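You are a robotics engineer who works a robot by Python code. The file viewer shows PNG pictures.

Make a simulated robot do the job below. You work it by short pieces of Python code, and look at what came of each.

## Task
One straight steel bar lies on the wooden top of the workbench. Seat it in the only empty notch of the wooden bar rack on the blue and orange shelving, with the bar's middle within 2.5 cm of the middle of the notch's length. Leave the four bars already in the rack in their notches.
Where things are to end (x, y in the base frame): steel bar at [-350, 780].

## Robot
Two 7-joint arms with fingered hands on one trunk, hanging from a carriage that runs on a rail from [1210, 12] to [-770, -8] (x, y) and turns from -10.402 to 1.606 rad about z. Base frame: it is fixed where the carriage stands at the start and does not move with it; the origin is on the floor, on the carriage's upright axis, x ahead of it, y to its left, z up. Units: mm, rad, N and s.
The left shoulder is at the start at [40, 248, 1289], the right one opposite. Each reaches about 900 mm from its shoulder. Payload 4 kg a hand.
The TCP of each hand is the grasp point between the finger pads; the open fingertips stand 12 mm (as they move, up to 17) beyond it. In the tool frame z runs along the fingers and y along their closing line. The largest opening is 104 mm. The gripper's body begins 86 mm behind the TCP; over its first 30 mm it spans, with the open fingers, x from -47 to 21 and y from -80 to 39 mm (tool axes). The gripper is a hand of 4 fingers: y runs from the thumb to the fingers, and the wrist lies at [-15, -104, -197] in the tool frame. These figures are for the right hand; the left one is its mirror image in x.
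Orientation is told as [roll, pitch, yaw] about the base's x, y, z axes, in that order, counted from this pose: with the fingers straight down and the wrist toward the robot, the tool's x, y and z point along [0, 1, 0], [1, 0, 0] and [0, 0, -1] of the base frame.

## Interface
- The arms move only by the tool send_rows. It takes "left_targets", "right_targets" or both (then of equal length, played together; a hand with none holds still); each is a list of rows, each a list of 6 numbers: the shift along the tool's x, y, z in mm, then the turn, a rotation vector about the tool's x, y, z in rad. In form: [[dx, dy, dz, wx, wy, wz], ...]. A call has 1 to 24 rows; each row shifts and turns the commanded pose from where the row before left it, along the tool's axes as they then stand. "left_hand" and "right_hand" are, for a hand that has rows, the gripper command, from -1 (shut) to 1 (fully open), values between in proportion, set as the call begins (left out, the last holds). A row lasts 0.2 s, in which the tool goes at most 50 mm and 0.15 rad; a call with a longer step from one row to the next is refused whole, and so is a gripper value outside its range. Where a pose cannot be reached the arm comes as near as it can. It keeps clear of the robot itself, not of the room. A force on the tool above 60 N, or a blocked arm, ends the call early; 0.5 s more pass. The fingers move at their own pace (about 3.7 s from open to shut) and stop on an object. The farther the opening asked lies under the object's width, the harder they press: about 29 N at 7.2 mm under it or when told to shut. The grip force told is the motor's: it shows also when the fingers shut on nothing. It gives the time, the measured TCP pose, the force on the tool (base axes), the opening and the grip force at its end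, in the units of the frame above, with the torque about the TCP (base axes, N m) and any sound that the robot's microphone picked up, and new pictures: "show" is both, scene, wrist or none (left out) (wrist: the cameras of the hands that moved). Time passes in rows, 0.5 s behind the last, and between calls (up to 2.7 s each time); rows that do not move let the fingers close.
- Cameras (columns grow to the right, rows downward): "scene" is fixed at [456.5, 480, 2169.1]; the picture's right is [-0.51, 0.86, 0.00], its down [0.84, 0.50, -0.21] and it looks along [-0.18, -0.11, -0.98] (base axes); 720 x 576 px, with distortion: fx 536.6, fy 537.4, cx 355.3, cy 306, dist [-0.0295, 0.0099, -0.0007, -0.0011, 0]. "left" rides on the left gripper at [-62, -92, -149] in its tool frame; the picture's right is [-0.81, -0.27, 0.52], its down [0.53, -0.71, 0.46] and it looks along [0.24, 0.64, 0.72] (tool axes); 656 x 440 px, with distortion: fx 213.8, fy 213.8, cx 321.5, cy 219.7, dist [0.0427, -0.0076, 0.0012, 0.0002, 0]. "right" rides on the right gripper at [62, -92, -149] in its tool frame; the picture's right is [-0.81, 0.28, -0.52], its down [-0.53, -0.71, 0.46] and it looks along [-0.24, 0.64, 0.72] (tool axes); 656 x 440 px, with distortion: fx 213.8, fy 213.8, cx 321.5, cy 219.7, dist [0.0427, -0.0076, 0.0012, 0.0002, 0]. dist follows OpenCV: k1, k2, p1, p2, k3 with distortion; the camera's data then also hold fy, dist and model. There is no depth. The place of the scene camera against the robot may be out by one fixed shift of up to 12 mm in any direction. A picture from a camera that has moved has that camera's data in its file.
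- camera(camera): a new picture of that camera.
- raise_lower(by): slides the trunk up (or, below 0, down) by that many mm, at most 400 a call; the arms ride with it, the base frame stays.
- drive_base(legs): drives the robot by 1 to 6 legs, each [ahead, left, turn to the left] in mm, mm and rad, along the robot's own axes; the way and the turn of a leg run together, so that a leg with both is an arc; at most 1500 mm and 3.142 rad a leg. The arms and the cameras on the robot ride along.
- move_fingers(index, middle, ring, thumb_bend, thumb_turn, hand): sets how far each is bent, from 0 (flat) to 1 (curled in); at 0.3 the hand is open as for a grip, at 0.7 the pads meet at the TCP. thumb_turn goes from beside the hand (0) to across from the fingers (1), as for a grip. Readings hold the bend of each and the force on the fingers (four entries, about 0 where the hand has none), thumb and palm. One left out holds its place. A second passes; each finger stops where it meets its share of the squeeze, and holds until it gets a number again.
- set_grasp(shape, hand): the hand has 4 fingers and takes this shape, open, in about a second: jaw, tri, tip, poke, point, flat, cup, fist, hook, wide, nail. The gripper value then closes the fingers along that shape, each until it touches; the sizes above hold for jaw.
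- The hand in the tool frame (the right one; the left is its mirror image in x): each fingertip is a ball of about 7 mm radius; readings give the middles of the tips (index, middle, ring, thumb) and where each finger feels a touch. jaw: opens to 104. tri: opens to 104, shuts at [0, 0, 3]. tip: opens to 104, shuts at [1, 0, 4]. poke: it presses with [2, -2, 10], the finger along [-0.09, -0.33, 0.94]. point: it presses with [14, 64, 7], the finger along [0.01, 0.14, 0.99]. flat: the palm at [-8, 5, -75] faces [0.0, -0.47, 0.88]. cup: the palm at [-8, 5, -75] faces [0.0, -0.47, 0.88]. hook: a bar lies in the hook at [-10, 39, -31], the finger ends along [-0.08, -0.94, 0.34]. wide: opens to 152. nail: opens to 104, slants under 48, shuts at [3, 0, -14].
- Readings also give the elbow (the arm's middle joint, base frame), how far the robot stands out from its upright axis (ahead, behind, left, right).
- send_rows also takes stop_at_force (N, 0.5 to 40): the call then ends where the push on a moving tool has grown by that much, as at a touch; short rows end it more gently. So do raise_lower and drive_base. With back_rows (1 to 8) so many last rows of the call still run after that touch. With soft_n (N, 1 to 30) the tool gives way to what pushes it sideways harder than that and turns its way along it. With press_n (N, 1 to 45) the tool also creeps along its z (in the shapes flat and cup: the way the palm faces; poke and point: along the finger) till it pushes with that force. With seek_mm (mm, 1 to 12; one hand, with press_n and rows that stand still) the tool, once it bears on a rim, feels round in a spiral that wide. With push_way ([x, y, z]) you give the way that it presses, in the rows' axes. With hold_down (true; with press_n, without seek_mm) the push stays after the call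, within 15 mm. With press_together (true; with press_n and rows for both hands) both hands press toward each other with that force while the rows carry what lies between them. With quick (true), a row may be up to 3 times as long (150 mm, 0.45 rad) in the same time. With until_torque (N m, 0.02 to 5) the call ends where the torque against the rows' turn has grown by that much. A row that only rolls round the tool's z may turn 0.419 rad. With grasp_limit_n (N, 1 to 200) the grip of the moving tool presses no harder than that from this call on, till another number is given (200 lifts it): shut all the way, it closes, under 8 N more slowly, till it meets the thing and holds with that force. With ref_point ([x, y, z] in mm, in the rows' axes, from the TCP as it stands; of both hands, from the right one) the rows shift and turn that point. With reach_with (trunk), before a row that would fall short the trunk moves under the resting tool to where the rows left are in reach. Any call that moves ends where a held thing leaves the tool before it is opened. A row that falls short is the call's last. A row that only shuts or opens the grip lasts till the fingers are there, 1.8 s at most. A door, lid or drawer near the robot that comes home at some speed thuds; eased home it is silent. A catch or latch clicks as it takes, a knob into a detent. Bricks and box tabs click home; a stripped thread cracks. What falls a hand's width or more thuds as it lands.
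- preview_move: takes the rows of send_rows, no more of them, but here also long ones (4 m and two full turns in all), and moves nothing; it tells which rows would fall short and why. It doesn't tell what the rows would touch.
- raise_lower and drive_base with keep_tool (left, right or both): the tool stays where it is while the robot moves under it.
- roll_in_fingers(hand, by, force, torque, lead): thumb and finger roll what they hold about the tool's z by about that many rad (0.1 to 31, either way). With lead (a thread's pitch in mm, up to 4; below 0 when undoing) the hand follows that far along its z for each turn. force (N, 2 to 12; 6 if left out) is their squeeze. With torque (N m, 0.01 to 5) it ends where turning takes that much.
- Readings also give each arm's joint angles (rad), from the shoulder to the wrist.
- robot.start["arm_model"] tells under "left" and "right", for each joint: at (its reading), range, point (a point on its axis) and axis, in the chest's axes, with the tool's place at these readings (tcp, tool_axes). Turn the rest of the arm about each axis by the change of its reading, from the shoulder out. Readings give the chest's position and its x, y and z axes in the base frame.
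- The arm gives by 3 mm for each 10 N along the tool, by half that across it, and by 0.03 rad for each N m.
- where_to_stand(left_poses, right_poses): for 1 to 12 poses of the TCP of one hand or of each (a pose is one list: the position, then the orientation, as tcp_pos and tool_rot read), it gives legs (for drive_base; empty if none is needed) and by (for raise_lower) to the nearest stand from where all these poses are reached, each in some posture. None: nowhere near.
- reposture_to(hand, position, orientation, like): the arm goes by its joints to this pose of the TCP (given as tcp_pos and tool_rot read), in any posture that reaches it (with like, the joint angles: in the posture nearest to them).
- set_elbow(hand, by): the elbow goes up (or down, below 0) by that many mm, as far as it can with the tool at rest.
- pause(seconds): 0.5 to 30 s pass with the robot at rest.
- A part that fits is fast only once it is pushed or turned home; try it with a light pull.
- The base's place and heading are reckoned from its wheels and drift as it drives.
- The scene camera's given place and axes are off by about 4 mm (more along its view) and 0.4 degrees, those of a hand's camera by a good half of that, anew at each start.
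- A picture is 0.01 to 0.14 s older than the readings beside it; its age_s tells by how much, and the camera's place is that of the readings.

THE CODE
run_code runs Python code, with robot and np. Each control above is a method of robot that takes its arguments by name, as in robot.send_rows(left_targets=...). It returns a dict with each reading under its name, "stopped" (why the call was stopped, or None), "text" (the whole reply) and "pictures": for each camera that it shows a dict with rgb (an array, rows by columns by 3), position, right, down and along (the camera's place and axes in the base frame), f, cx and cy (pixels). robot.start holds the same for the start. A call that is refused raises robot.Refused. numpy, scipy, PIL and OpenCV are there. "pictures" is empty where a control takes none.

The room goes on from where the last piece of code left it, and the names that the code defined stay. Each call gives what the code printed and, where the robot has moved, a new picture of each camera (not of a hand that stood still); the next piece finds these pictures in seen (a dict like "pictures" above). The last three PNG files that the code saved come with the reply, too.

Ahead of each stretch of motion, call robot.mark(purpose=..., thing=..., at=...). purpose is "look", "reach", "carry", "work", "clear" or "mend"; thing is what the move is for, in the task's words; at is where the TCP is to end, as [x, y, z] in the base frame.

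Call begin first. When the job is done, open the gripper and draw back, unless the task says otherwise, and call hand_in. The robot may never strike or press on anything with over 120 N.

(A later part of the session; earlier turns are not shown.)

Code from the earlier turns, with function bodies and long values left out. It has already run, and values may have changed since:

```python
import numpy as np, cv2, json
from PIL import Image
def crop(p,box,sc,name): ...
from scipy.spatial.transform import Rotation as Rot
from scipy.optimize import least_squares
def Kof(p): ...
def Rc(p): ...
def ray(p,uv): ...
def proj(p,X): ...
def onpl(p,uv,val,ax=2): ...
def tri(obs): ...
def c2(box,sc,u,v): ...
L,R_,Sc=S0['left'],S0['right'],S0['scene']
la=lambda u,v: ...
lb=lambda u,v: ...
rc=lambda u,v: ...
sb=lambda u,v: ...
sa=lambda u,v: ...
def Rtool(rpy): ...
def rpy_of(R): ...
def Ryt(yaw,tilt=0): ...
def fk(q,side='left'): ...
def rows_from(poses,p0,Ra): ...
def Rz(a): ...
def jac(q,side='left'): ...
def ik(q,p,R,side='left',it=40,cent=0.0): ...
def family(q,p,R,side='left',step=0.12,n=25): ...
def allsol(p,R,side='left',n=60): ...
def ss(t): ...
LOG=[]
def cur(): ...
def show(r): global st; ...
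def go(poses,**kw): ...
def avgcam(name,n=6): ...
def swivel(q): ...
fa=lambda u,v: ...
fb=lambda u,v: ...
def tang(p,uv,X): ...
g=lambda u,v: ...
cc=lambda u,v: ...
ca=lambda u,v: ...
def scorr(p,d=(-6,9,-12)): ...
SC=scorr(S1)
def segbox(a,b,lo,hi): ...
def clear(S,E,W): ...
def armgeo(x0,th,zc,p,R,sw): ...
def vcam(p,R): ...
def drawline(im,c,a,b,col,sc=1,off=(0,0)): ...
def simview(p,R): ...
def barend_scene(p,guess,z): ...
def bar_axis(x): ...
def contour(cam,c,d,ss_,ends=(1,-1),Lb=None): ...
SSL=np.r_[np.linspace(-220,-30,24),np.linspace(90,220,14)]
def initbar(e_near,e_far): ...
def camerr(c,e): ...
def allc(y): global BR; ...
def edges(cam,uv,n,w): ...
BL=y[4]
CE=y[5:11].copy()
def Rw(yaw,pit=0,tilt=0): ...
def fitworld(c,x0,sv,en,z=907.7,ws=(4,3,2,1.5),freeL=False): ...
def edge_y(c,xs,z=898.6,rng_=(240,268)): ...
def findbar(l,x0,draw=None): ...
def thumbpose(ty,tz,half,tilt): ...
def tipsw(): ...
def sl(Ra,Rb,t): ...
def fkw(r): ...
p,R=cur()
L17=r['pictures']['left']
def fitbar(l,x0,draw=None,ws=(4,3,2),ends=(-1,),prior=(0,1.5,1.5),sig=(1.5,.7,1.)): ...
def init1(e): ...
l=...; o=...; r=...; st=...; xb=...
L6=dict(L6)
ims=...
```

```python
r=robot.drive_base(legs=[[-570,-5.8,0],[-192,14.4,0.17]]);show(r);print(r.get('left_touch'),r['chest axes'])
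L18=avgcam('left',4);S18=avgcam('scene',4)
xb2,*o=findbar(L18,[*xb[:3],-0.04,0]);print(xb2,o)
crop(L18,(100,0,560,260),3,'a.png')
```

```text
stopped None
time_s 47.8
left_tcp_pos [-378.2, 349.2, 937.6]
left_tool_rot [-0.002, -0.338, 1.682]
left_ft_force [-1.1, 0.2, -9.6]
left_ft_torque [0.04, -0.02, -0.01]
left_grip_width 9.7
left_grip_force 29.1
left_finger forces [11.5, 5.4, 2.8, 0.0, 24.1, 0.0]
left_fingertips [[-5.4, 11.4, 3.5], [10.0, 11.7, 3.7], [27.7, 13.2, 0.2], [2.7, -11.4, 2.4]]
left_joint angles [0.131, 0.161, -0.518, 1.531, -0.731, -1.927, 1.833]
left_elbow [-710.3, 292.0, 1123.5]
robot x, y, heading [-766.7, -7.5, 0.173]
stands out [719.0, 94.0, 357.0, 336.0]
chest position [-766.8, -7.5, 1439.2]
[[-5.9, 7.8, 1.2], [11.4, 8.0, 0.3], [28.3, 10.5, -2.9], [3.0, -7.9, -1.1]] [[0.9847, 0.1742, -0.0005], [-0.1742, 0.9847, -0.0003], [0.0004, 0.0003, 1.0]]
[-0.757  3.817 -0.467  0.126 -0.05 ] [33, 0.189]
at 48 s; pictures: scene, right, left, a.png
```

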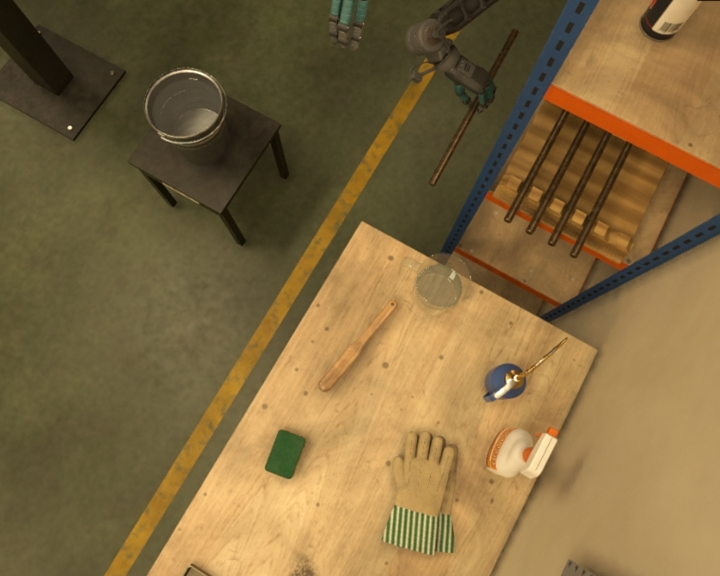

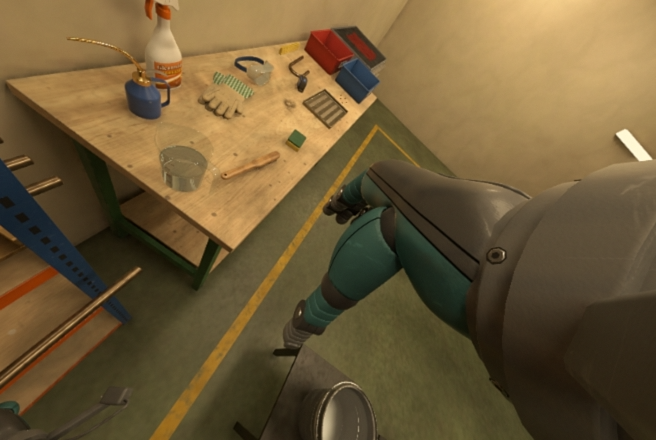

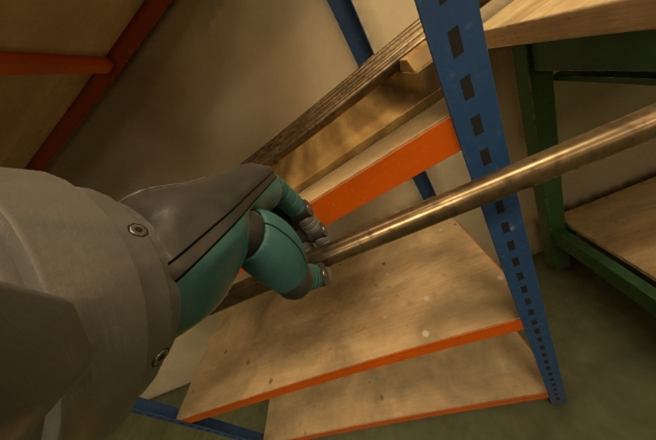

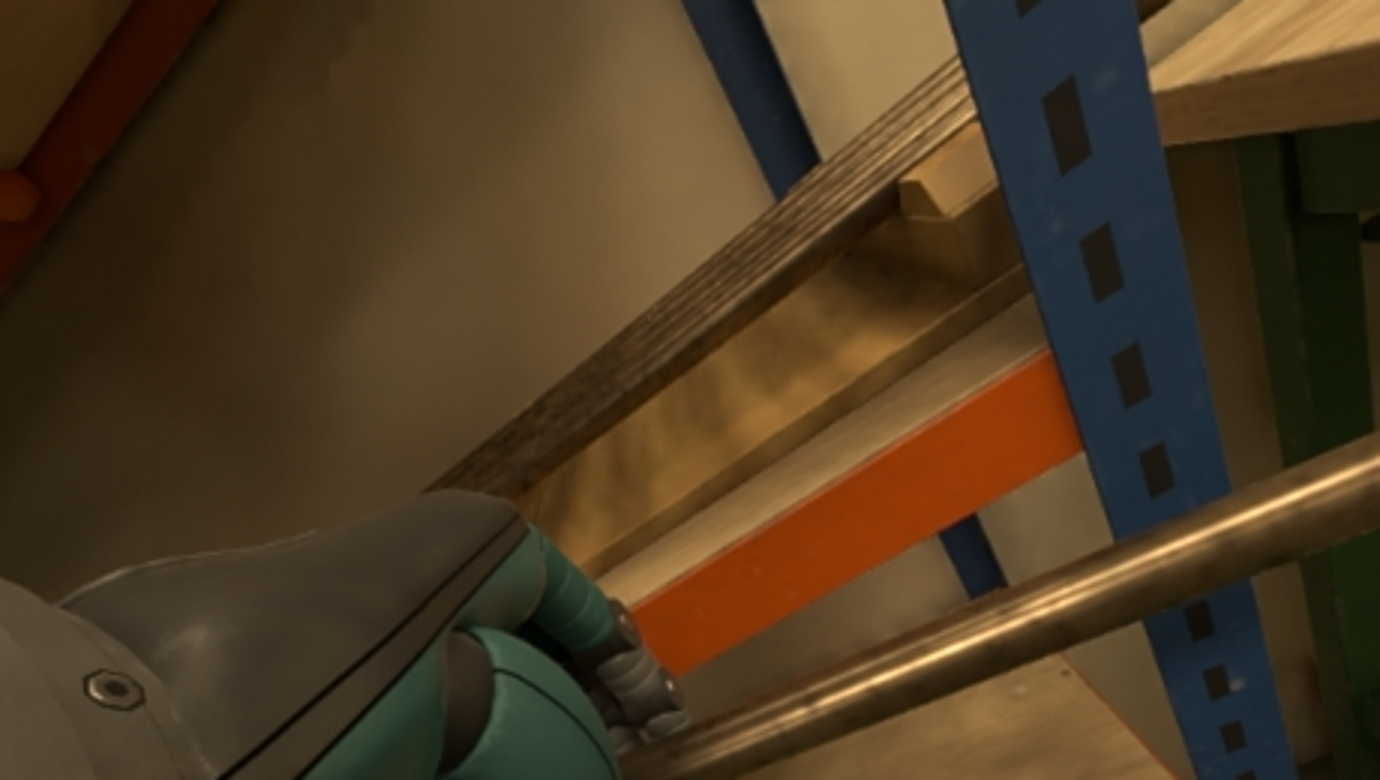

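```python
R18=avgcam('right',4);T18=cur()
crop(S18,(410,10,550,200),5,'a.png');crop(R18,(0,130,200,400),4,'b.png');crop(L18,(270,190,370,310),7,'c.png')
print(tri([(scorr(S18),(432,182)),(R18,(138,269))]))
print(tri([(scorr(S18),ca(340,348)),(R18,(59,181))]),tri([(scorr(S18),ca(449,405)),(R18,(30,159))]))
print('bench corner',onpl(R18,(232,251),899),onpl(scorr(Sc),(361,221.5),899))
C=camerr(L18,CE);p,R=cur()
n=np.cross(ray(C,(650,123))[1],ray(C,(225,300))[1]);n/=np.linalg.norm(n)
for uv in ((432,182),(515,31.5)):
    o,d=ray(scorr(S18),uv);X=o+d*((C['position']-o)@n)/(d@n);print(X,R.T@(X-p))
o,d=ray(R18,(138,269));X=o+d*((C['position']-o)@n)/(d@n);print(X,R.T@(X-p))
```

```text
(array([-148.32 ,  358.17 ,  924.209]), [2.4, 2.4])
(array([-118.693,  556.533,  997.087]), [2.0, 2.0]) (array([-117.789,  611.917, 1000.764]), [2.0, 2.0])
bench corner [ 15.028 248.154 899.   ] [ 23.892 252.687 899.   ]
[-149.658  355.613  918.584] [-227.819  -24.22    12.099]
[-606.13   343.257  964.312] [227.144  27.149 -19.226]
[-147.41   363.986  910.961] [-230.962  -19.133   21.973]
at 48 s; pictures: a.png, b.png, c.png
```

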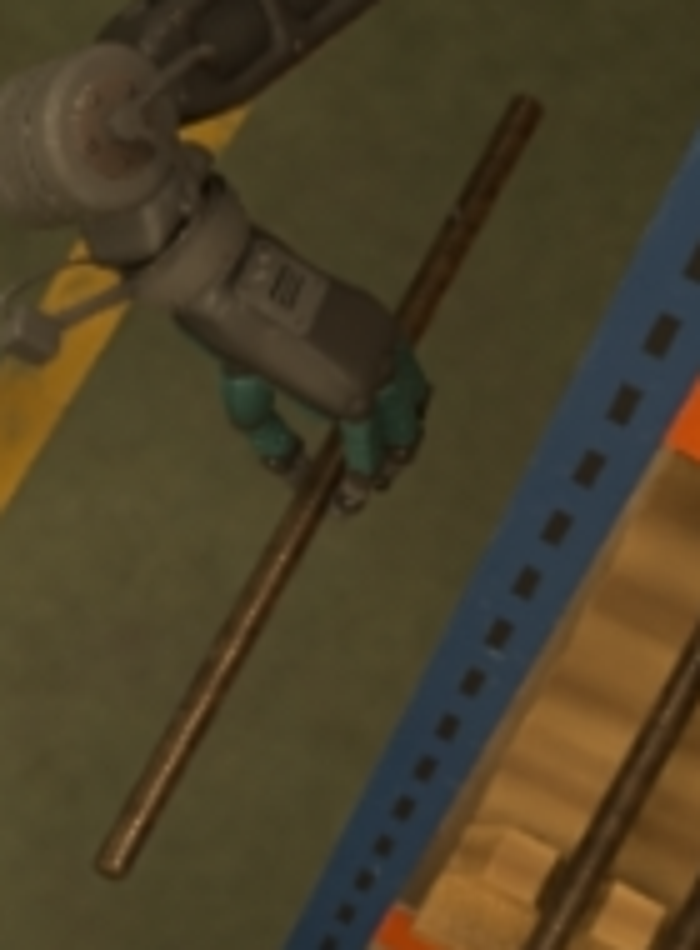

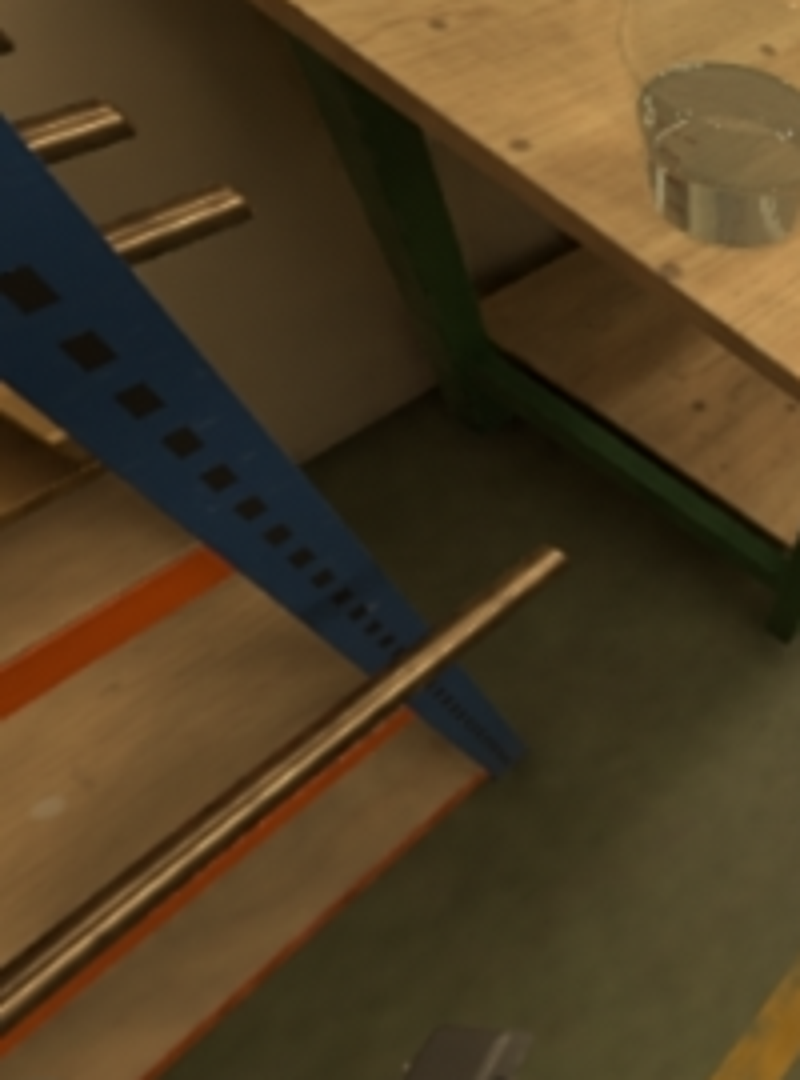

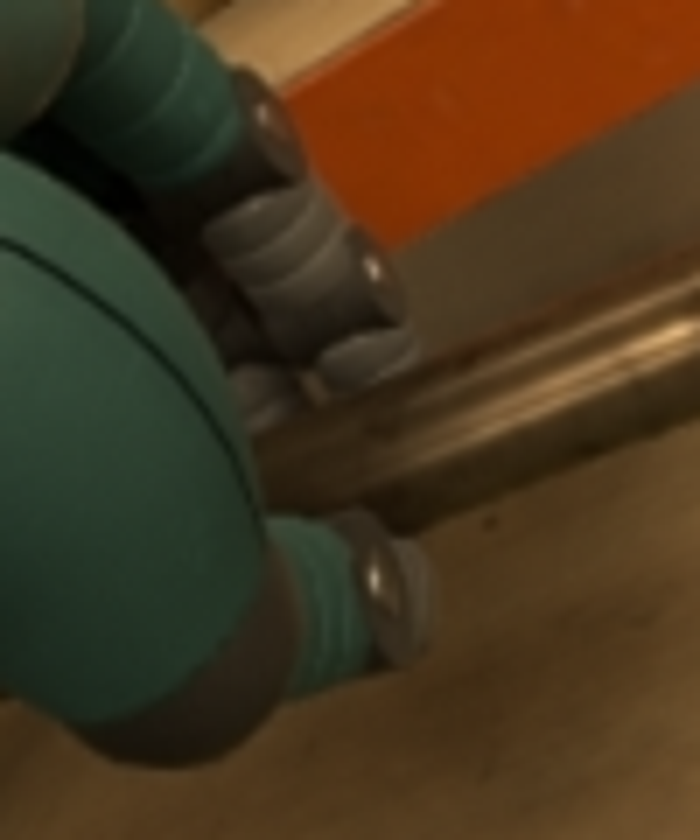

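```python
ka=lambda u,v:c2((100,0),3,u,v); kb=lambda u,v:c2((0,130),4,u,v)
for yf in (440,449,458):
    print(yf,'postL',[onpl(C,uv,yf+40,1).round() for uv in (ka(945,0),ka(1085,450))],'front-left?',[onpl(C,uv,yf,1).round() for uv in (ka(945,0),ka(1085,450))],'postR',[onpl(C,uv,yf,1).round() for uv in (ka(1137,0),ka(1230,490))])
    print('   right cam postL',[onpl(R18,uv,yf+40,1).round() for uv in (kb(0,378),kb(240,568))],'postR',[onpl(R18,uv,yf,1).round() for uv in (kb(0,115),kb(300,465))], 'slots',onpl(R18,kb(88,350),yf,1).round(),onpl(C,ka(1102,262),yf,1).round())
    print('   beam top/bot',[onpl(C,uv,yf+3,1).round() for uv in (ka(1048,352),ka(640,608),ka(1082,448),ka(680,678))],[onpl(R18,uv,yf+3,1).round() for uv in (kb(200,548),kb(0,668),kb(235,570),kb(0,718))])
print('upper rear beam',[onpl(C,uv,885,1).round() for uv in ((173,0),(45,170))],'cross',[onpl(C,uv,1345,2).round() for uv in ((0,53),(0,74),(105,58),(105,73))])
print('low shelf',[onpl(C,uv,452,1).round() for uv in ((520,322),(185,420),(178,418))])
print('rack front',[onpl(C,uv,508,1).round() for uv in (ka(900,180),ka(948,220),ka(965,298),ka(1020,268),ka(1028,292),ka(975,122),ka(998,180))])
for z in (995,1005,1015): print(z,[onpl(SC,ca(*uv),z).round(1) for uv in [(360,130),(412,160),(385,205),(335,178),(795,352),(845,380),(820,435),(772,408),(905,415),(955,445),(930,490),(882,465)]])
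im=np.clip((L18['rgb']/255.)**0.6*255,0,255).astype(np.uint8);crop(im,(0,0,656,440),2,'a.png')
```

```text
440 postL [array([-214.,  480., 1041.]), array([-214.,  480.,  887.])] front-left? [array([-228.,  440., 1042.]), array([-228.,  440.,  912.])] postR [array([-191.,  440., 1016.]), array([-191.,  440.,  869.])]
   right cam postL [array([-218.,  480., 1067.]), array([-217.,  480.,  835.])] postR [array([-186.,  440., 1225.]), array([-184.,  440.,  989.])] slots [-204.  440. 1125.] [-210.  440.  965.]
   beam top/bot [array([-228.,  443.,  949.]), array([-388.,  443.,  948.]), array([-227.,  443.,  912.]), array([-395.,  443.,  909.])] [array([-223.,  443.,  962.]), array([-283.,  443.,  961.]), array([-222.,  443.,  925.]), array([-297.,  443.,  922.])]
449 postL [array([-211.,  489., 1040.]), array([-211.,  489.,  882.])] front-left? [array([-225.,  449., 1042.]), array([-225.,  449.,  907.])] postR [array([-187.,  449., 1014.]), array([-187.,  449.,  862.])]
   right cam postL [array([-217.,  489., 1053.]), array([-216.,  489.,  814.])] postR [array([-184.,  449., 1214.]), array([-182.,  449.,  970.])] slots [-203.  449. 1111.] [-206.  449.  962.]
   beam top/bot [array([-225.,  452.,  945.]), array([-391.,  452.,  943.]), array([-224.,  452.,  906.]), array([-398.,  452.,  903.])] [array([-222.,  452.,  942.]), array([-284.,  452.,  941.]), array([-221.,  452.,  903.]), array([-299.,  452.,  901.])]
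458 postL [array([-208.,  498., 1040.]), array([-208.,  498.,  876.])] front-left? [array([-222.,  458., 1042.]), array([-221.,  458.,  901.])] postR [array([-182.,  458., 1013.]), array([-182.,  458.,  854.])]
   right cam postL [array([-217.,  498., 1038.]), array([-215.,  498.,  792.])] postR [array([-182.,  458., 1203.]), array([-180.,  458.,  951.])] slots [-202.  458. 1097.] [-203.  458.  958.]
   beam top/bot [array([-222.,  461.,  941.]), array([-395.,  461.,  939.]), array([-221.,  461.,  901.]), array([-402.,  461.,  898.])] [array([-222.,  461.,  922.]), array([-286.,  461.,  920.]), array([-220.,  461.,  882.]), array([-301.,  461.,  879.])]
upper rear beam [array([-502.,  885., 1320.]), array([-1171.,   885.,  1316.])] cross [array([-711.,  662., 1345.]), array([-760.,  677., 1345.]), array([-715.,  869., 1345.]), array([-768.,  901., 1345.])]
low shelf [array([-223.,  452.,  497.]), array([-1286.,   452.,   483.]), array([-1284.,   452.,   512.])]
rack front [array([-233.,  508., 1006.]), array([-223.,  508.,  985.]), array([-227.,  508.,  957.]), array([-207.,  508.,  955.]), array([-206.,  508.,  945.]), array([-207.,  508., 1006.]), array([-205.,  508.,  986.])]
995 [array([-223.1,  516.8,  995. ]), array([-222.1,  544.7,  995. ]), array([-195.3,  544. ,  995. ]), array([-195.3,  517.7,  995. ]), array([-228.2,  741. ,  995. ]), array([-227.7,  766.9,  995. ]), array([-197.3,  768.1,  995. ]), array([-197.8,  743.4,  995. ]), array([-226.5,  798.1,  995. ]), array([-225.1,  824.2,  995. ]), array([-199.3,  823.2,  995. ]), array([-198.9,  799. ,  995. ])]
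1005 [array([-217.3,  516.5, 1005. ]), array([-216.3,  544.2, 1005. ]), array([-189.7,  543.5, 1005. ]), array([-189.8,  517.4, 1005. ]), array([-222.3,  738.9, 1005. ]), array([-221.8,  764.5, 1005. ]), array([-191.8,  765.7, 1005. ]), array([-192.2,  741.2, 1005. ]), array([-220.7,  795.5, 1005. ]), array([-219.3,  821.3, 1005. ]), array([-193.7,  820.3, 1005. ]), array([-193.3,  796.3, 1005. ])]
1015 [array([-211.5,  516.3, 1015. ]), array([-210.5,  543.7, 1015. ]), array([-184.2,  543.1, 1015. ]), array([-184.2,  517.2, 1015. ]), array([-216.5,  736.7, 1015. ]), array([-216. ,  762.1, 1015. ]), array([-186.2,  763.3, 1015. ]), array([-186.6,  739. , 1015. ]), array([-214.8,  792.8, 1015. ]), array([-213.5,  818.4, 1015. ]), array([-188.1,  817.4, 1015. ]), array([-187.7,  793.7, 1015. ])]
at 48 s; pictures: a.png
```

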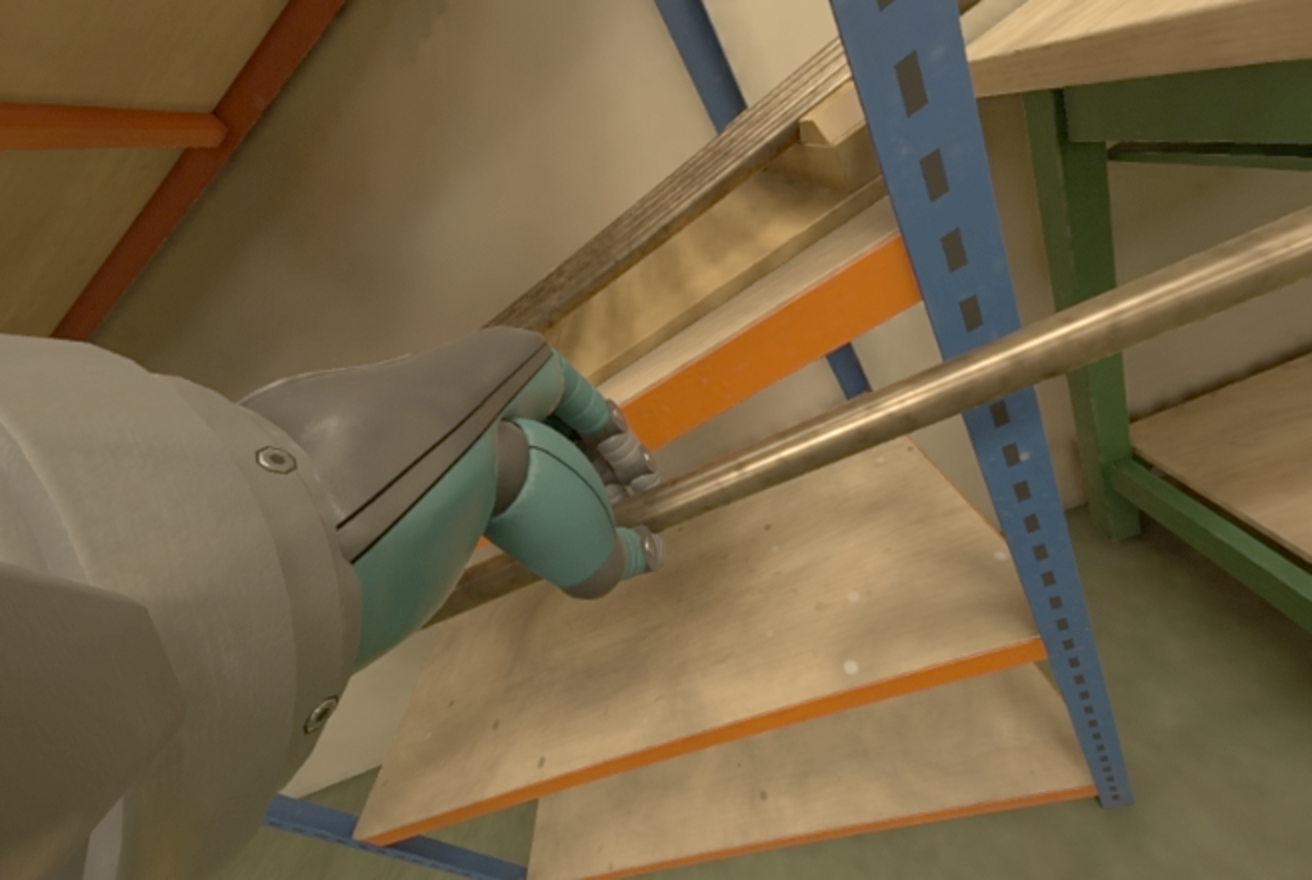

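```python
from scipy.interpolate import PchipInterpolator
BOX={'post':([-226,447,0],[-183,490,2000]),'upper':([-1300,449,1318],[-185,895,1375]),'shelf':([-1300,449,903],[-185,895,947]),'rack':([-585,500,945],[-115,835,1012])}
def spline(W,n,ease=True):
    W=np.array(W,float);u=np.r_[0,np.cumsum(np.linalg.norm(np.diff(W,axis=0),axis=1))]
    t=np.linspace(0,1,n+1)[1:]
    if ease: t=0.75*ss(t)+0.25*t
    return PchipInterpolator(u,W)(t*u[-1]),t
def segseg(a,b,c,d):
    t=np.linspace(0,1,20)[:,None];return np.linalg.norm((a+(b-a)*t)[:,None]-(c+(d-c)*t)[None],axis=2).min()
def simpath(poses):
    Cx=np.array(st['chest axes']).T;c=np.array(st['chest position']);q=np.array(st['left_joint angles'])
    for p,R in poses:
        q,e=ik(q,Cx.T@(p-c),Cx.T@R);P=fk(q)[2]@Cx.T+c;a,b=p+R[:,0]*231,p-R[:,0]*231
        print(p.round(),q.round(2),'e%.3f sw%.0f'%(e,swivel(q)),P[3].round(),'%.0f %s'%clear(P[1],P[3],P[5]),'bar-arm %.0f'%segseg(a,b,P[3],P[5]),'bar-box %.0f'%min(segbox(a,b,np.array(lo),np.array(hi))-9 for lo,hi in BOX.values()))
p,R=cur()
P,t=spline([p,(-475,362,985),(-492,410,1060),(-490,540,1070),(-400,705,1064),(-350,781,1045)],20)
poses=[(x,sl(R,Ryt(1.6,0.33),k)) for x,k in zip(P,t)]
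simpath(poses);print(robot.preview_move(left_targets=rows_from(poses,p,R))['text'])
```

```text
[-392.  349.  940.] [ 0.09  0.18 -0.52  1.58 -0.74 -1.94  1.83] e0.000 sw16 [-723.  296. 1121.] 133 upper:ua bar-arm 183 bar-box 66
[-412.  350.  946.] [ 0.04  0.21 -0.52  1.67 -0.74 -1.96  1.82] e0.000 sw16 [-742.  302. 1120.] 130 upper:ua bar-arm 177 bar-box 63
[-436.  352.  955.] [-0.05  0.21 -0.48  1.77 -0.8  -1.96  1.78] e0.000 sw13 [-770.  298. 1118.] 132 upper:ua bar-arm 172 bar-box 62
[-460.  356.  968.] [-0.14  0.21 -0.44  1.88 -0.85 -1.96  1.72] e0.000 sw10 [-796.  294. 1118.] 134 upper:ua bar-arm 166 bar-box 59
[-475.  362.  986.] [-0.18  0.24 -0.43  1.97 -0.85 -1.98  1.69] e0.000 sw11 [-812.  302. 1121.] 130 upper:ua bar-arm 156 bar-box 57
[-485.  376. 1018.] [-0.23  0.22 -0.36  2.09 -0.9  -1.98  1.57] e0.000 sw10 [-824.  296. 1122.] 133 upper:ua bar-arm 143 bar-box 49
[-491.  399. 1053.] [-0.24  0.22 -0.28  2.19 -0.91 -1.98  1.45] e0.000 sw11 [-830.  298. 1123.] 132 upper:ua bar-arm 134 bar-box 36
[-492.  428. 1063.] [-0.25  0.26 -0.2   2.22 -0.84 -1.95  1.41] e0.000 sw15 [-832.  312. 1126.] 125 upper:ua bar-arm 141 bar-box 27
[-491.  470. 1067.] [-0.25  0.31 -0.09  2.21 -0.75 -1.89  1.38] e0.000 sw20 [-835.  329. 1131.] 109 upper:wr bar-arm 158 bar-box 26
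[-491.  516. 1070.] [-0.26  0.35  0.02  2.18 -0.66 -1.82  1.34] e0.000 sw25 [-837.  347. 1137.] 72 upper:wr bar-arm 178 bar-box 45
[-488.  556. 1070.] [-0.24  0.39  0.11  2.13 -0.58 -1.75  1.32] e0.000 sw29 [-835.  361. 1142.] 46 upper:wr bar-arm 196 bar-box 49
[-475.  594. 1069.] [-0.19  0.43  0.16  2.04 -0.52 -1.69  1.29] e0.000 sw31 [-821.  376. 1145.] 33 upper:wr bar-arm 212 bar-box 48
[-454.  629. 1068.] [-0.11  0.46  0.18  1.92 -0.48 -1.63  1.27] e0.000 sw32 [-798.  391. 1150.] 32 upper:wr bar-arm 222 bar-box 47
[-430.  661. 1067.] [-0.01  0.49  0.18  1.78 -0.45 -1.57  1.26] e0.000 sw32 [-772.  405. 1156.] 34 upper:wr bar-arm 223 bar-box 46
[-409.  691. 1065.] [ 0.08  0.52  0.16  1.65 -0.43 -1.51  1.25] e0.000 sw32 [-748.  417. 1164.] 36 upper:wr bar-arm 223 bar-box 44
[-392.  717. 1063.] [ 0.16  0.54  0.15  1.52 -0.41 -1.45  1.24] e0.000 sw32 [-727.  426. 1172.] 38 upper:wr bar-arm 223 bar-box 42
[-378.  740. 1058.] [ 0.24  0.56  0.13  1.4  -0.41 -1.38  1.24] e0.000 sw32 [-708.  433. 1181.] 43 upper:wr bar-arm 223 bar-box 37
[-366.  758. 1052.] [ 0.31  0.57  0.11  1.28 -0.41 -1.32  1.25] e0.000 sw31 [-691.  438. 1190.] 38 upper:ua bar-arm 223 bar-box 31
[-356.  772. 1048.] [ 0.37  0.57  0.09  1.19 -0.42 -1.28  1.25] e0.000 sw31 [-677.  442. 1198.] 32 upper:ua bar-arm 223 bar-box 27
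[-350.  781. 1045.] [ 0.41  0.58  0.08  1.12 -0.42 -1.24  1.26] e0.000 sw31 [-667.  444. 1203.] 28 upper:ua bar-arm 223 bar-box 24
every row is in reach
left fingertips at the last pose, as now bent (base frame): [[-344.0, 794.0, 1046.0], [-361.0, 794.0, 1048.0], [-378.0, 794.0, 1051.0], [-353.0, 771.0, 1041.0]]
at 48 s; pictures: scene
```

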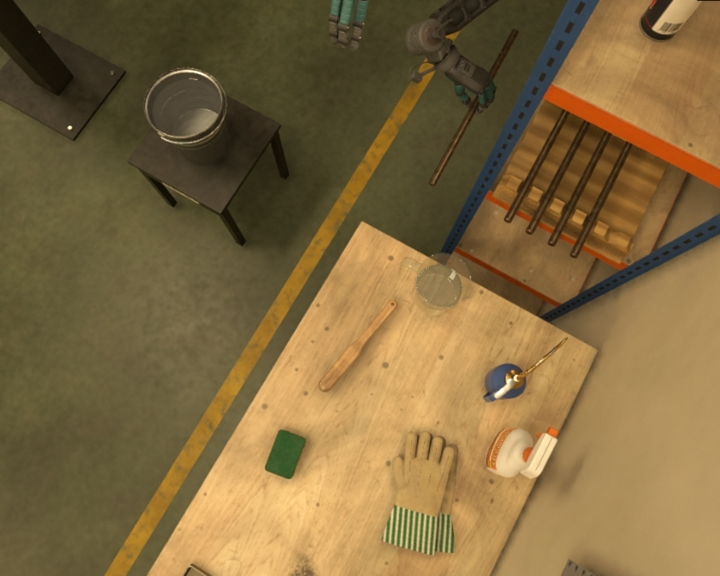

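```python
def report(r):
    C=np.array(r['chest axes']).T;q=r['left_joint angles'];P=fk(q)[2]@C.T+r['chest position']
    print('sw',round(swivel(q)),'clear',clear(P[1],P[3],P[5]),'fk',fkw(r).round(1),r.get('left_touch'),[l for l in r['text'].split('\n') if 'sound' in l or 'heard' in l])
p,R=cur()
P,t=spline([p,(-440,352,952),(-482,362,982)],8)
r=go([(x,sl(R,Ryt(1.65,0.335),k)) for x,k in zip(P,t)]);report(r)
L19=avgcam('left',3);S19=avgcam('scene',3);R19=avgcam('right',3);T19=cur()
def bright(c,g=0.6): return np.clip((c['rgb']/255.)**g*255,0,255).astype(np.uint8)
crop(bright(L19),(0,0,656,440),2,'a.png')
```

```text
stopped None
time_s 50.6
left_tcp_pos [-481.6, 361.8, 982.9]
left_tool_rot [0.004, -0.335, 1.653]
left_ft_force [-0.2, -0.6, -10.0]
left_ft_torque [0.01, 0.12, 0.0]
left_grip_width 2.3
left_grip_force 28.9
left_finger forces [18.7, 0.1, 1.3, 0.0, 24.0, 0.1]
left_fingertips [[-5.9, 9.3, 4.1], [11.0, 1.5, 1.1], [27.3, 5.9, -1.9], [1.6, -5.3, 1.3]]
left_joint angles [-0.216, 0.211, -0.403, 1.981, -0.881, -1.944, 1.665]
left_elbow [-822.3, 289.8, 1121.1]
robot x, y, heading [-766.8, -7.5, 0.173]
stands out [719.0, 94.0, 371.0, 337.0]
chest position [-766.8, -7.5, 1439.7]
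sw 9 clear (np.float64(134.6509880481702), 'upper:ua') fk [-480.4  362.1  983.2] [[-6.7, 9.2, -3.4], None, [32.6, 25.6, -42.6], [-0.4, -4.9, -7.6]] []
at 51 s; pictures: scene, left, a.png
```

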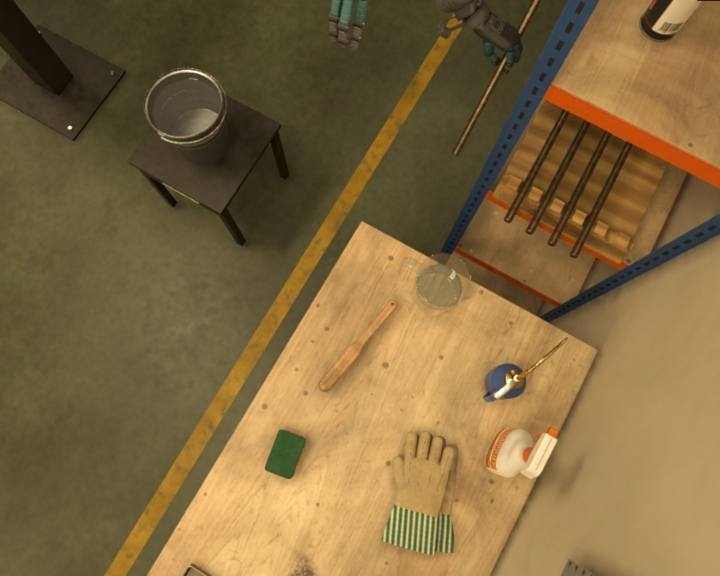

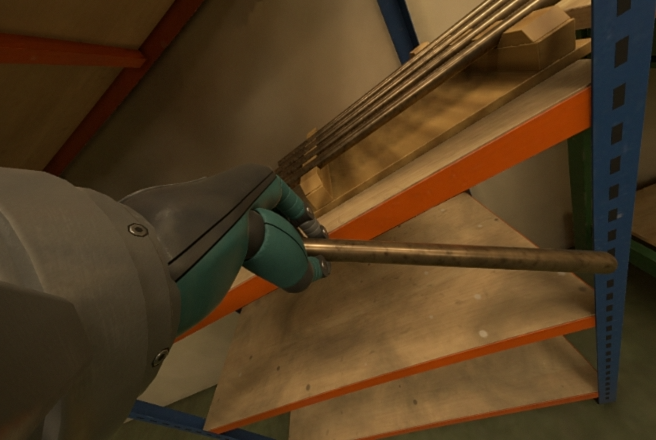

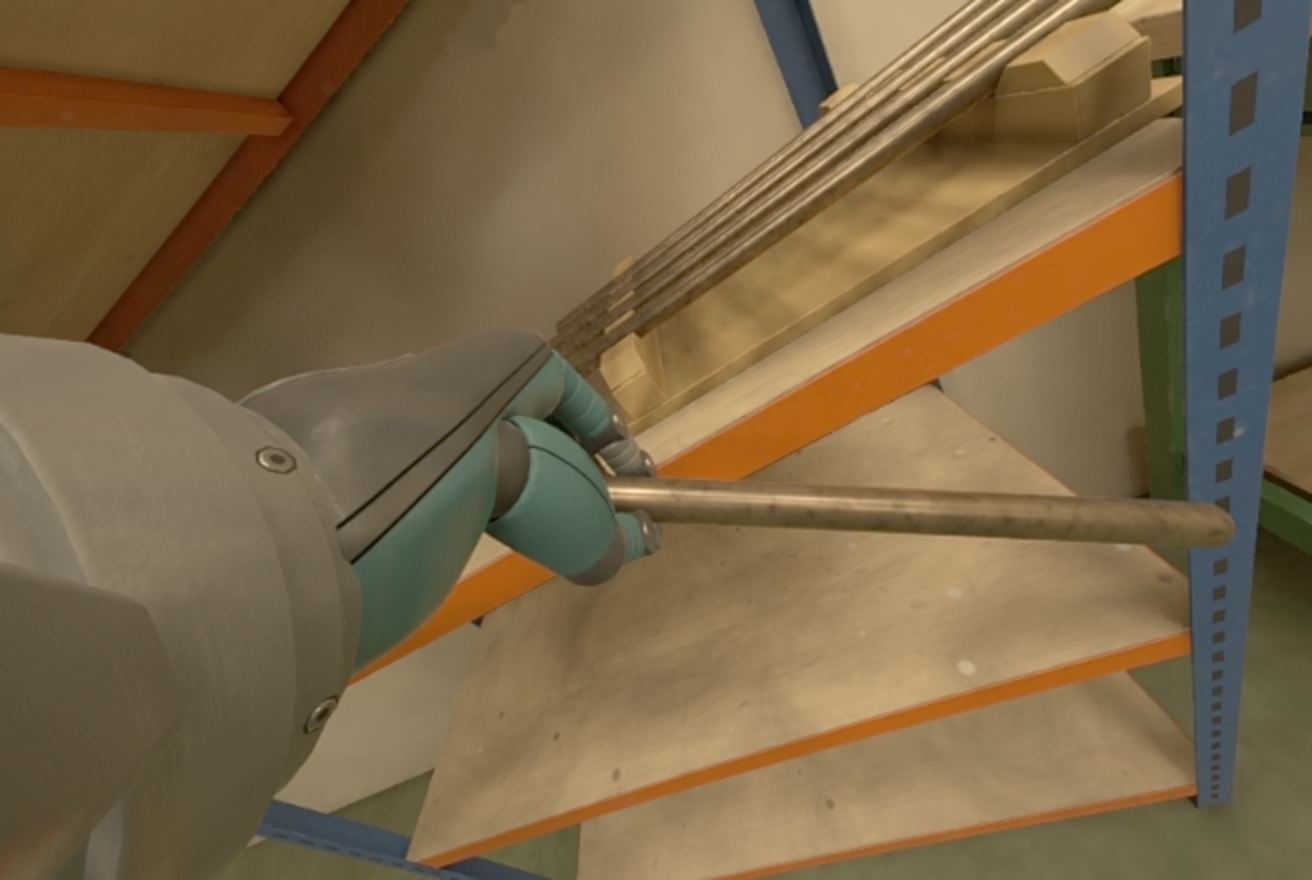

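```python
def barpose(Lc,Sc_,Rc__,l_end,l_other,s_end,s_other,r_end=None):
    C=camerr(Lc,CE);S=scorr(Sc_);p,R=cur()
    obs=[(C,l_end),(S,s_end)]+([(Rc__,r_end)] if r_end else [])
    X,res=tri(obs)
    n1=np.cross(ray(C,l_end)[1],ray(C,l_other)[1]);n2=np.cross(ray(S,s_end)[1],ray(S,s_other)[1]);d=np.cross(n1,n2);d/=np.linalg.norm(d);d*=-np.sign(d[0])
    print('near end',X,res,'dir',d,'centre',X+d*231,'far',X+d*462);print('tool: centre',R.T@(X+d*231-p),'dir',R.T@d);return X,d
barpose(L19,S19,R19,(606,262),(320,249),(456,152),(536,2))
l=robot.camera(camera='left');L20=l['pictures']['left'];S20=robot.camera(camera='scene')['pictures']['scene'];R20=robot.camera(camera='right')['pictures']['right']
print(l['text'][:200])
Image.fromarray(np.vstack([np.hstack([bright(L19),bright(L20)]),np.hstack([bright(R19),bright(R20)])])).save('a.png')
im=np.hstack([bright(x)[0:170,430:560] for x in [S19,S20]]);crop(im,(0,0,im.shape[1],im.shape[0]),5,'b.png')
crop(bright(L19),(260,180,380,310),7,'c.png')
```

```text
near end [-291.538  359.514  847.236] [2.4, 2.4] dir [-0.775  0.009  0.631] centre [-470.66   361.612  993.085] far [-649.782  363.71  1138.934]
tool: centre [-10.847   2.323 -10.019] dir [ 0.774  0.276 -0.569]
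taken
at 51 s; pictures: a.png, b.png, c.png
```

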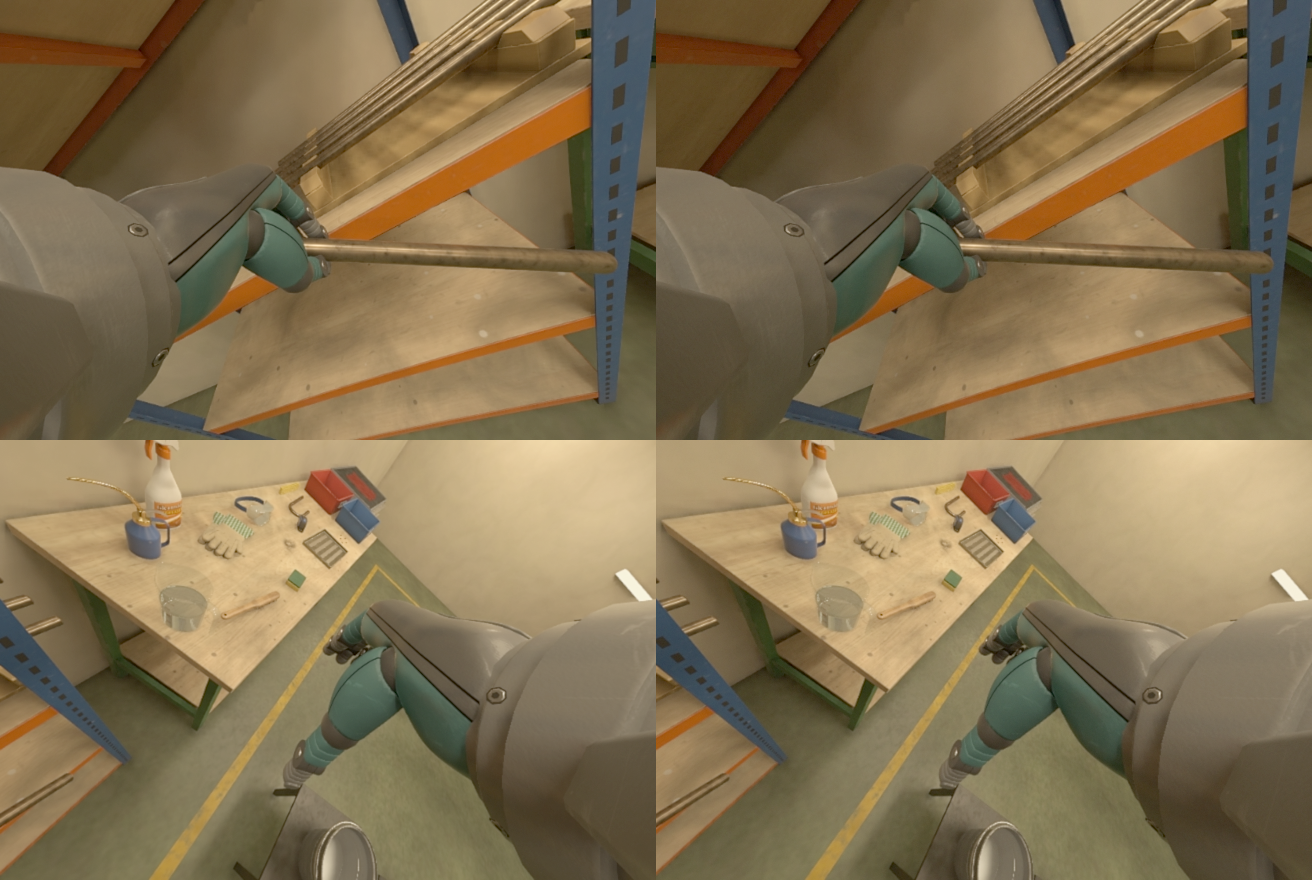

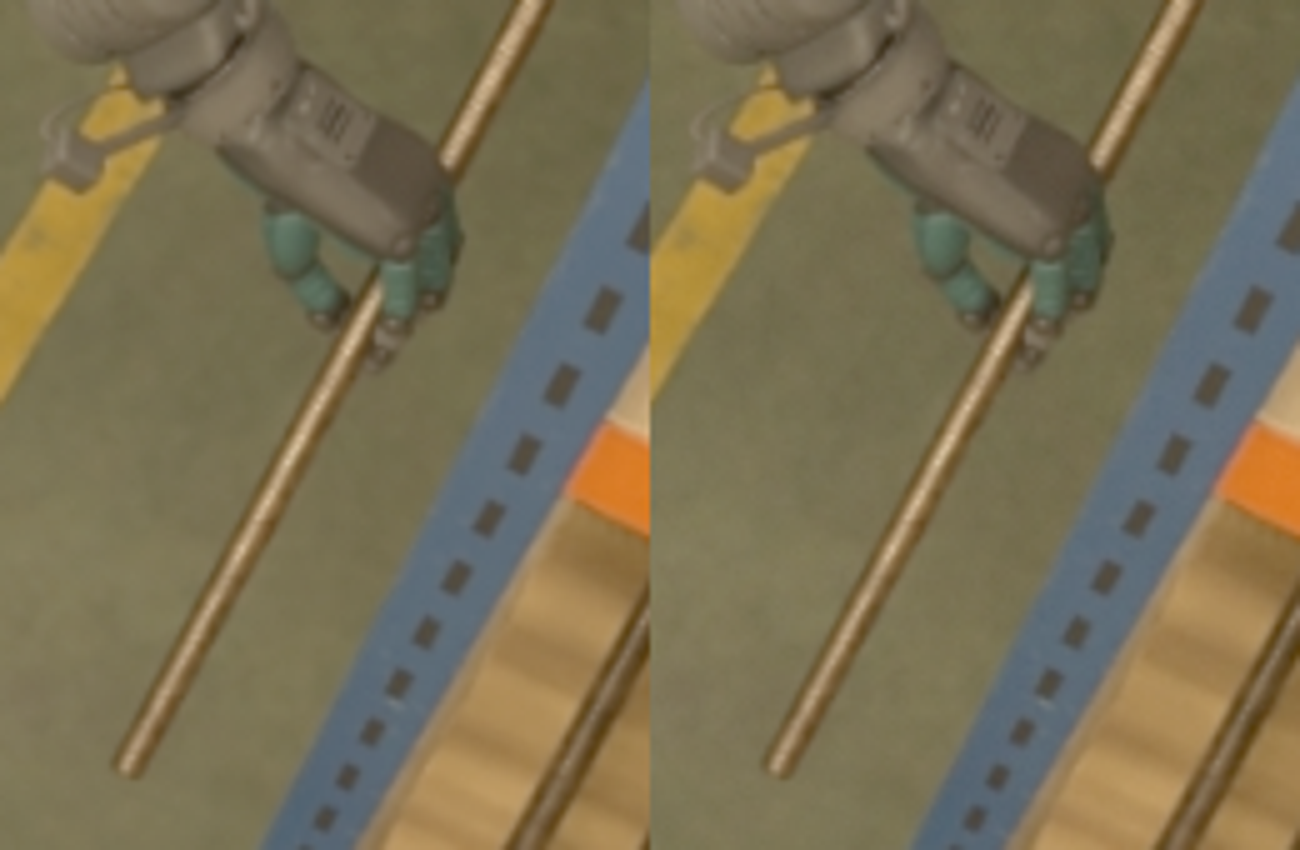

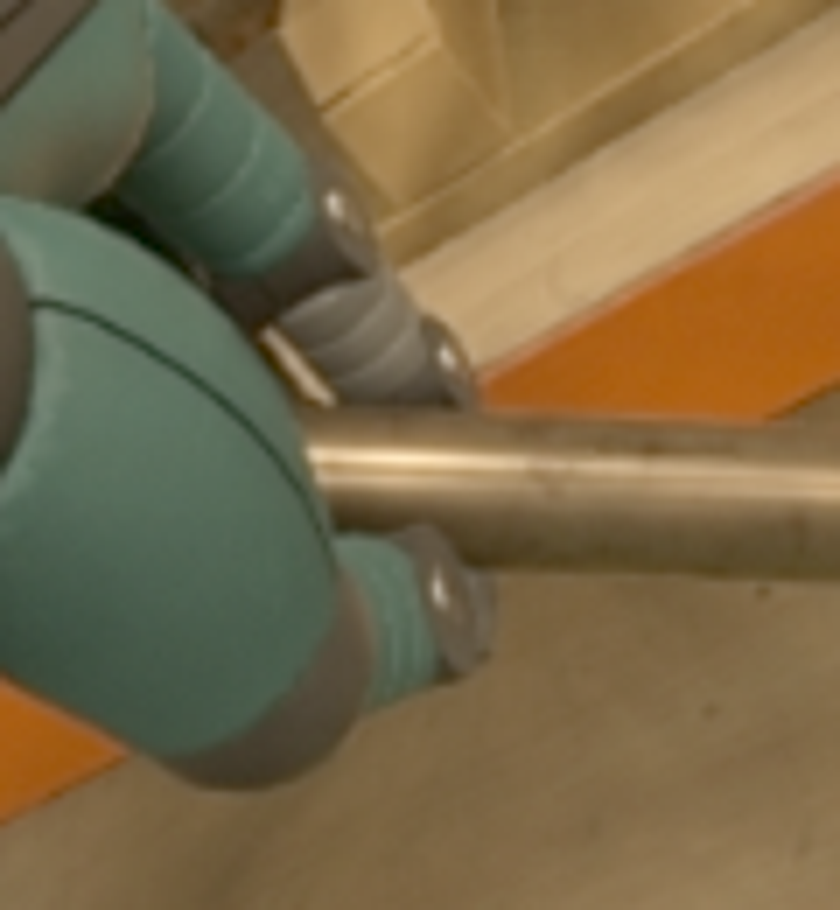

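```python
X,d=barpose(L19,S19,R19,(606,262),(320,249),(455.5,152.5),(536,2),(70,337))
p,R=cur();C=camerr(L19,CE);S=scorr(S19)
sb2=lambda u,v:c2((430,0),5,u,v)
for nm,a,b in [('thumb MCP',(297,277),sb2(292,268)),('thumb IP',(319,266),sb2(327,312)),('thenar',(268,240),sb2(292,232)),('index PIP',(301,210),sb2(398,322))]:
    Y,res=tri([(C,a),(S,b)]);print(nm,R.T@(Y-p),res)
print(proj(S,[p+R@np.array(v) for v in ([1.6,-5.3,1.3],[-5.9,9.3,4.1],[-62,-92,-149])])*5-np.array([430,0])*5)
cB=R.T@(X+d*232-p);dB=R.T@d
def level(dB,rho,R,dw=(-1,0,0)):
    a=R@dB;dw=np.array(dw,float);dw/=np.linalg.norm(dw);ax=np.cross(a,dw);M=Rot.from_rotvec(ax/np.linalg.norm(ax)*np.arccos(a@dw)).as_matrix()
    return Rot.from_euler('x',rho).as_matrix()@M@R
HP={'thIP':[0,-22,-22],'thMCP':[-2,-45,-50],'thenar':[-2,-50,-85],'ring':[27,6,-2],'mid':[11,1.5,1],'ringopen':[27,30,0],'midopen':[11,30,4],'thopen':[0,-30,3],'ringPIP':[30,33,-38],'wrist':[15,-104,-197],'cam':[-62,-92,-149],'heel':[47,-60,-110]}
for rho in (0,-0.15,-0.3,-0.45):
    Rn=level(dB,rho,R);print(rho,{k:(Rn@(np.array(v)-cB)).round().tolist() for k,v in HP.items()})
```

```text
near end [-289.629  358.777  845.623] [0.6, 3.0, 2.5] dir [-0.776  0.01   0.63 ] centre [-468.924  361.18   991.254] far [-648.219  363.583 1136.886]
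tool: centre [-12.548   1.18   -8.486] dir [ 0.775  0.277 -0.568]
thumb MCP [ -1.716 -29.686 -44.463] [3.6, 3.6]
thumb IP [ -3.735 -13.73  -17.545] [1.3, 1.3]
thenar [-11.254 -23.372 -79.043] [3.9, 3.9]
index PIP [-13.546  28.612 -33.919] [4.0, 4.0]
[[348.564 329.314]
 [371.179 349.804]
 [ 96.073 169.261]]
0 {'thIP': [-10.0, -27.0, -2.0], 'thMCP': [-18.0, -58.0, 15.0], 'thenar': [-36.0, -74.0, 41.0], 'ring': [-27.0, 3.0, -29.0], 'mid': [-12.0, 1.0, -22.0], 'ringopen': [-33.0, 26.0, -25.0], 'midopen': [-18.0, 29.0, -18.0], 'thopen': [6.0, -27.0, -23.0], 'ringPIP': [-58.0, 16.0, 2.0], 'wrist': [-98.0, -164.0, 104.0], 'cam': [-15.0, -129.0, 118.0], 'heel': [-86.0, -97.0, 27.0]}
-0.15 {'thIP': [-10.0, -27.0, 2.0], 'thMCP': [-18.0, -55.0, 24.0], 'thenar': [-36.0, -67.0, 51.0], 'ring': [-27.0, -1.0, -29.0], 'mid': [-12.0, -2.0, -22.0], 'ringopen': [-33.0, 22.0, -29.0], 'midopen': [-18.0, 26.0, -22.0], 'thopen': [6.0, -30.0, -19.0], 'ringPIP': [-58.0, 16.0, -0.0], 'wrist': [-98.0, -146.0, 127.0], 'cam': [-15.0, -110.0, 136.0], 'heel': [-86.0, -91.0, 41.0]}
-0.3 {'thIP': [-10.0, -27.0, 6.0], 'thMCP': [-18.0, -51.0, 32.0], 'thenar': [-36.0, -59.0, 61.0], 'ring': [-27.0, -6.0, -28.0], 'mid': [-12.0, -5.0, -21.0], 'ringopen': [-33.0, 18.0, -32.0], 'midopen': [-18.0, 22.0, -26.0], 'thopen': [6.0, -32.0, -14.0], 'ringPIP': [-58.0, 16.0, -3.0], 'wrist': [-98.0, -126.0, 147.0], 'cam': [-15.0, -89.0, 151.0], 'heel': [-86.0, -84.0, 54.0]}
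-0.45 {'thIP': [-10.0, -26.0, 10.0], 'thMCP': [-18.0, -46.0, 39.0], 'thenar': [-36.0, -49.0, 69.0], 'ring': [-27.0, -10.0, -27.0], 'mid': [-12.0, -8.0, -20.0], 'ringopen': [-33.0, 13.0, -34.0], 'midopen': [-18.0, 18.0, -29.0], 'thopen': [6.0, -34.0, -9.0], 'ringPIP': [-58.0, 15.0, -5.0], 'wrist': [-98.0, -102.0, 164.0], 'cam': [-15.0, -65.0, 162.0], 'heel': [-86.0, -75.0, 66.0]}
at 51 s; pictures: none, as the robot has not moved
```

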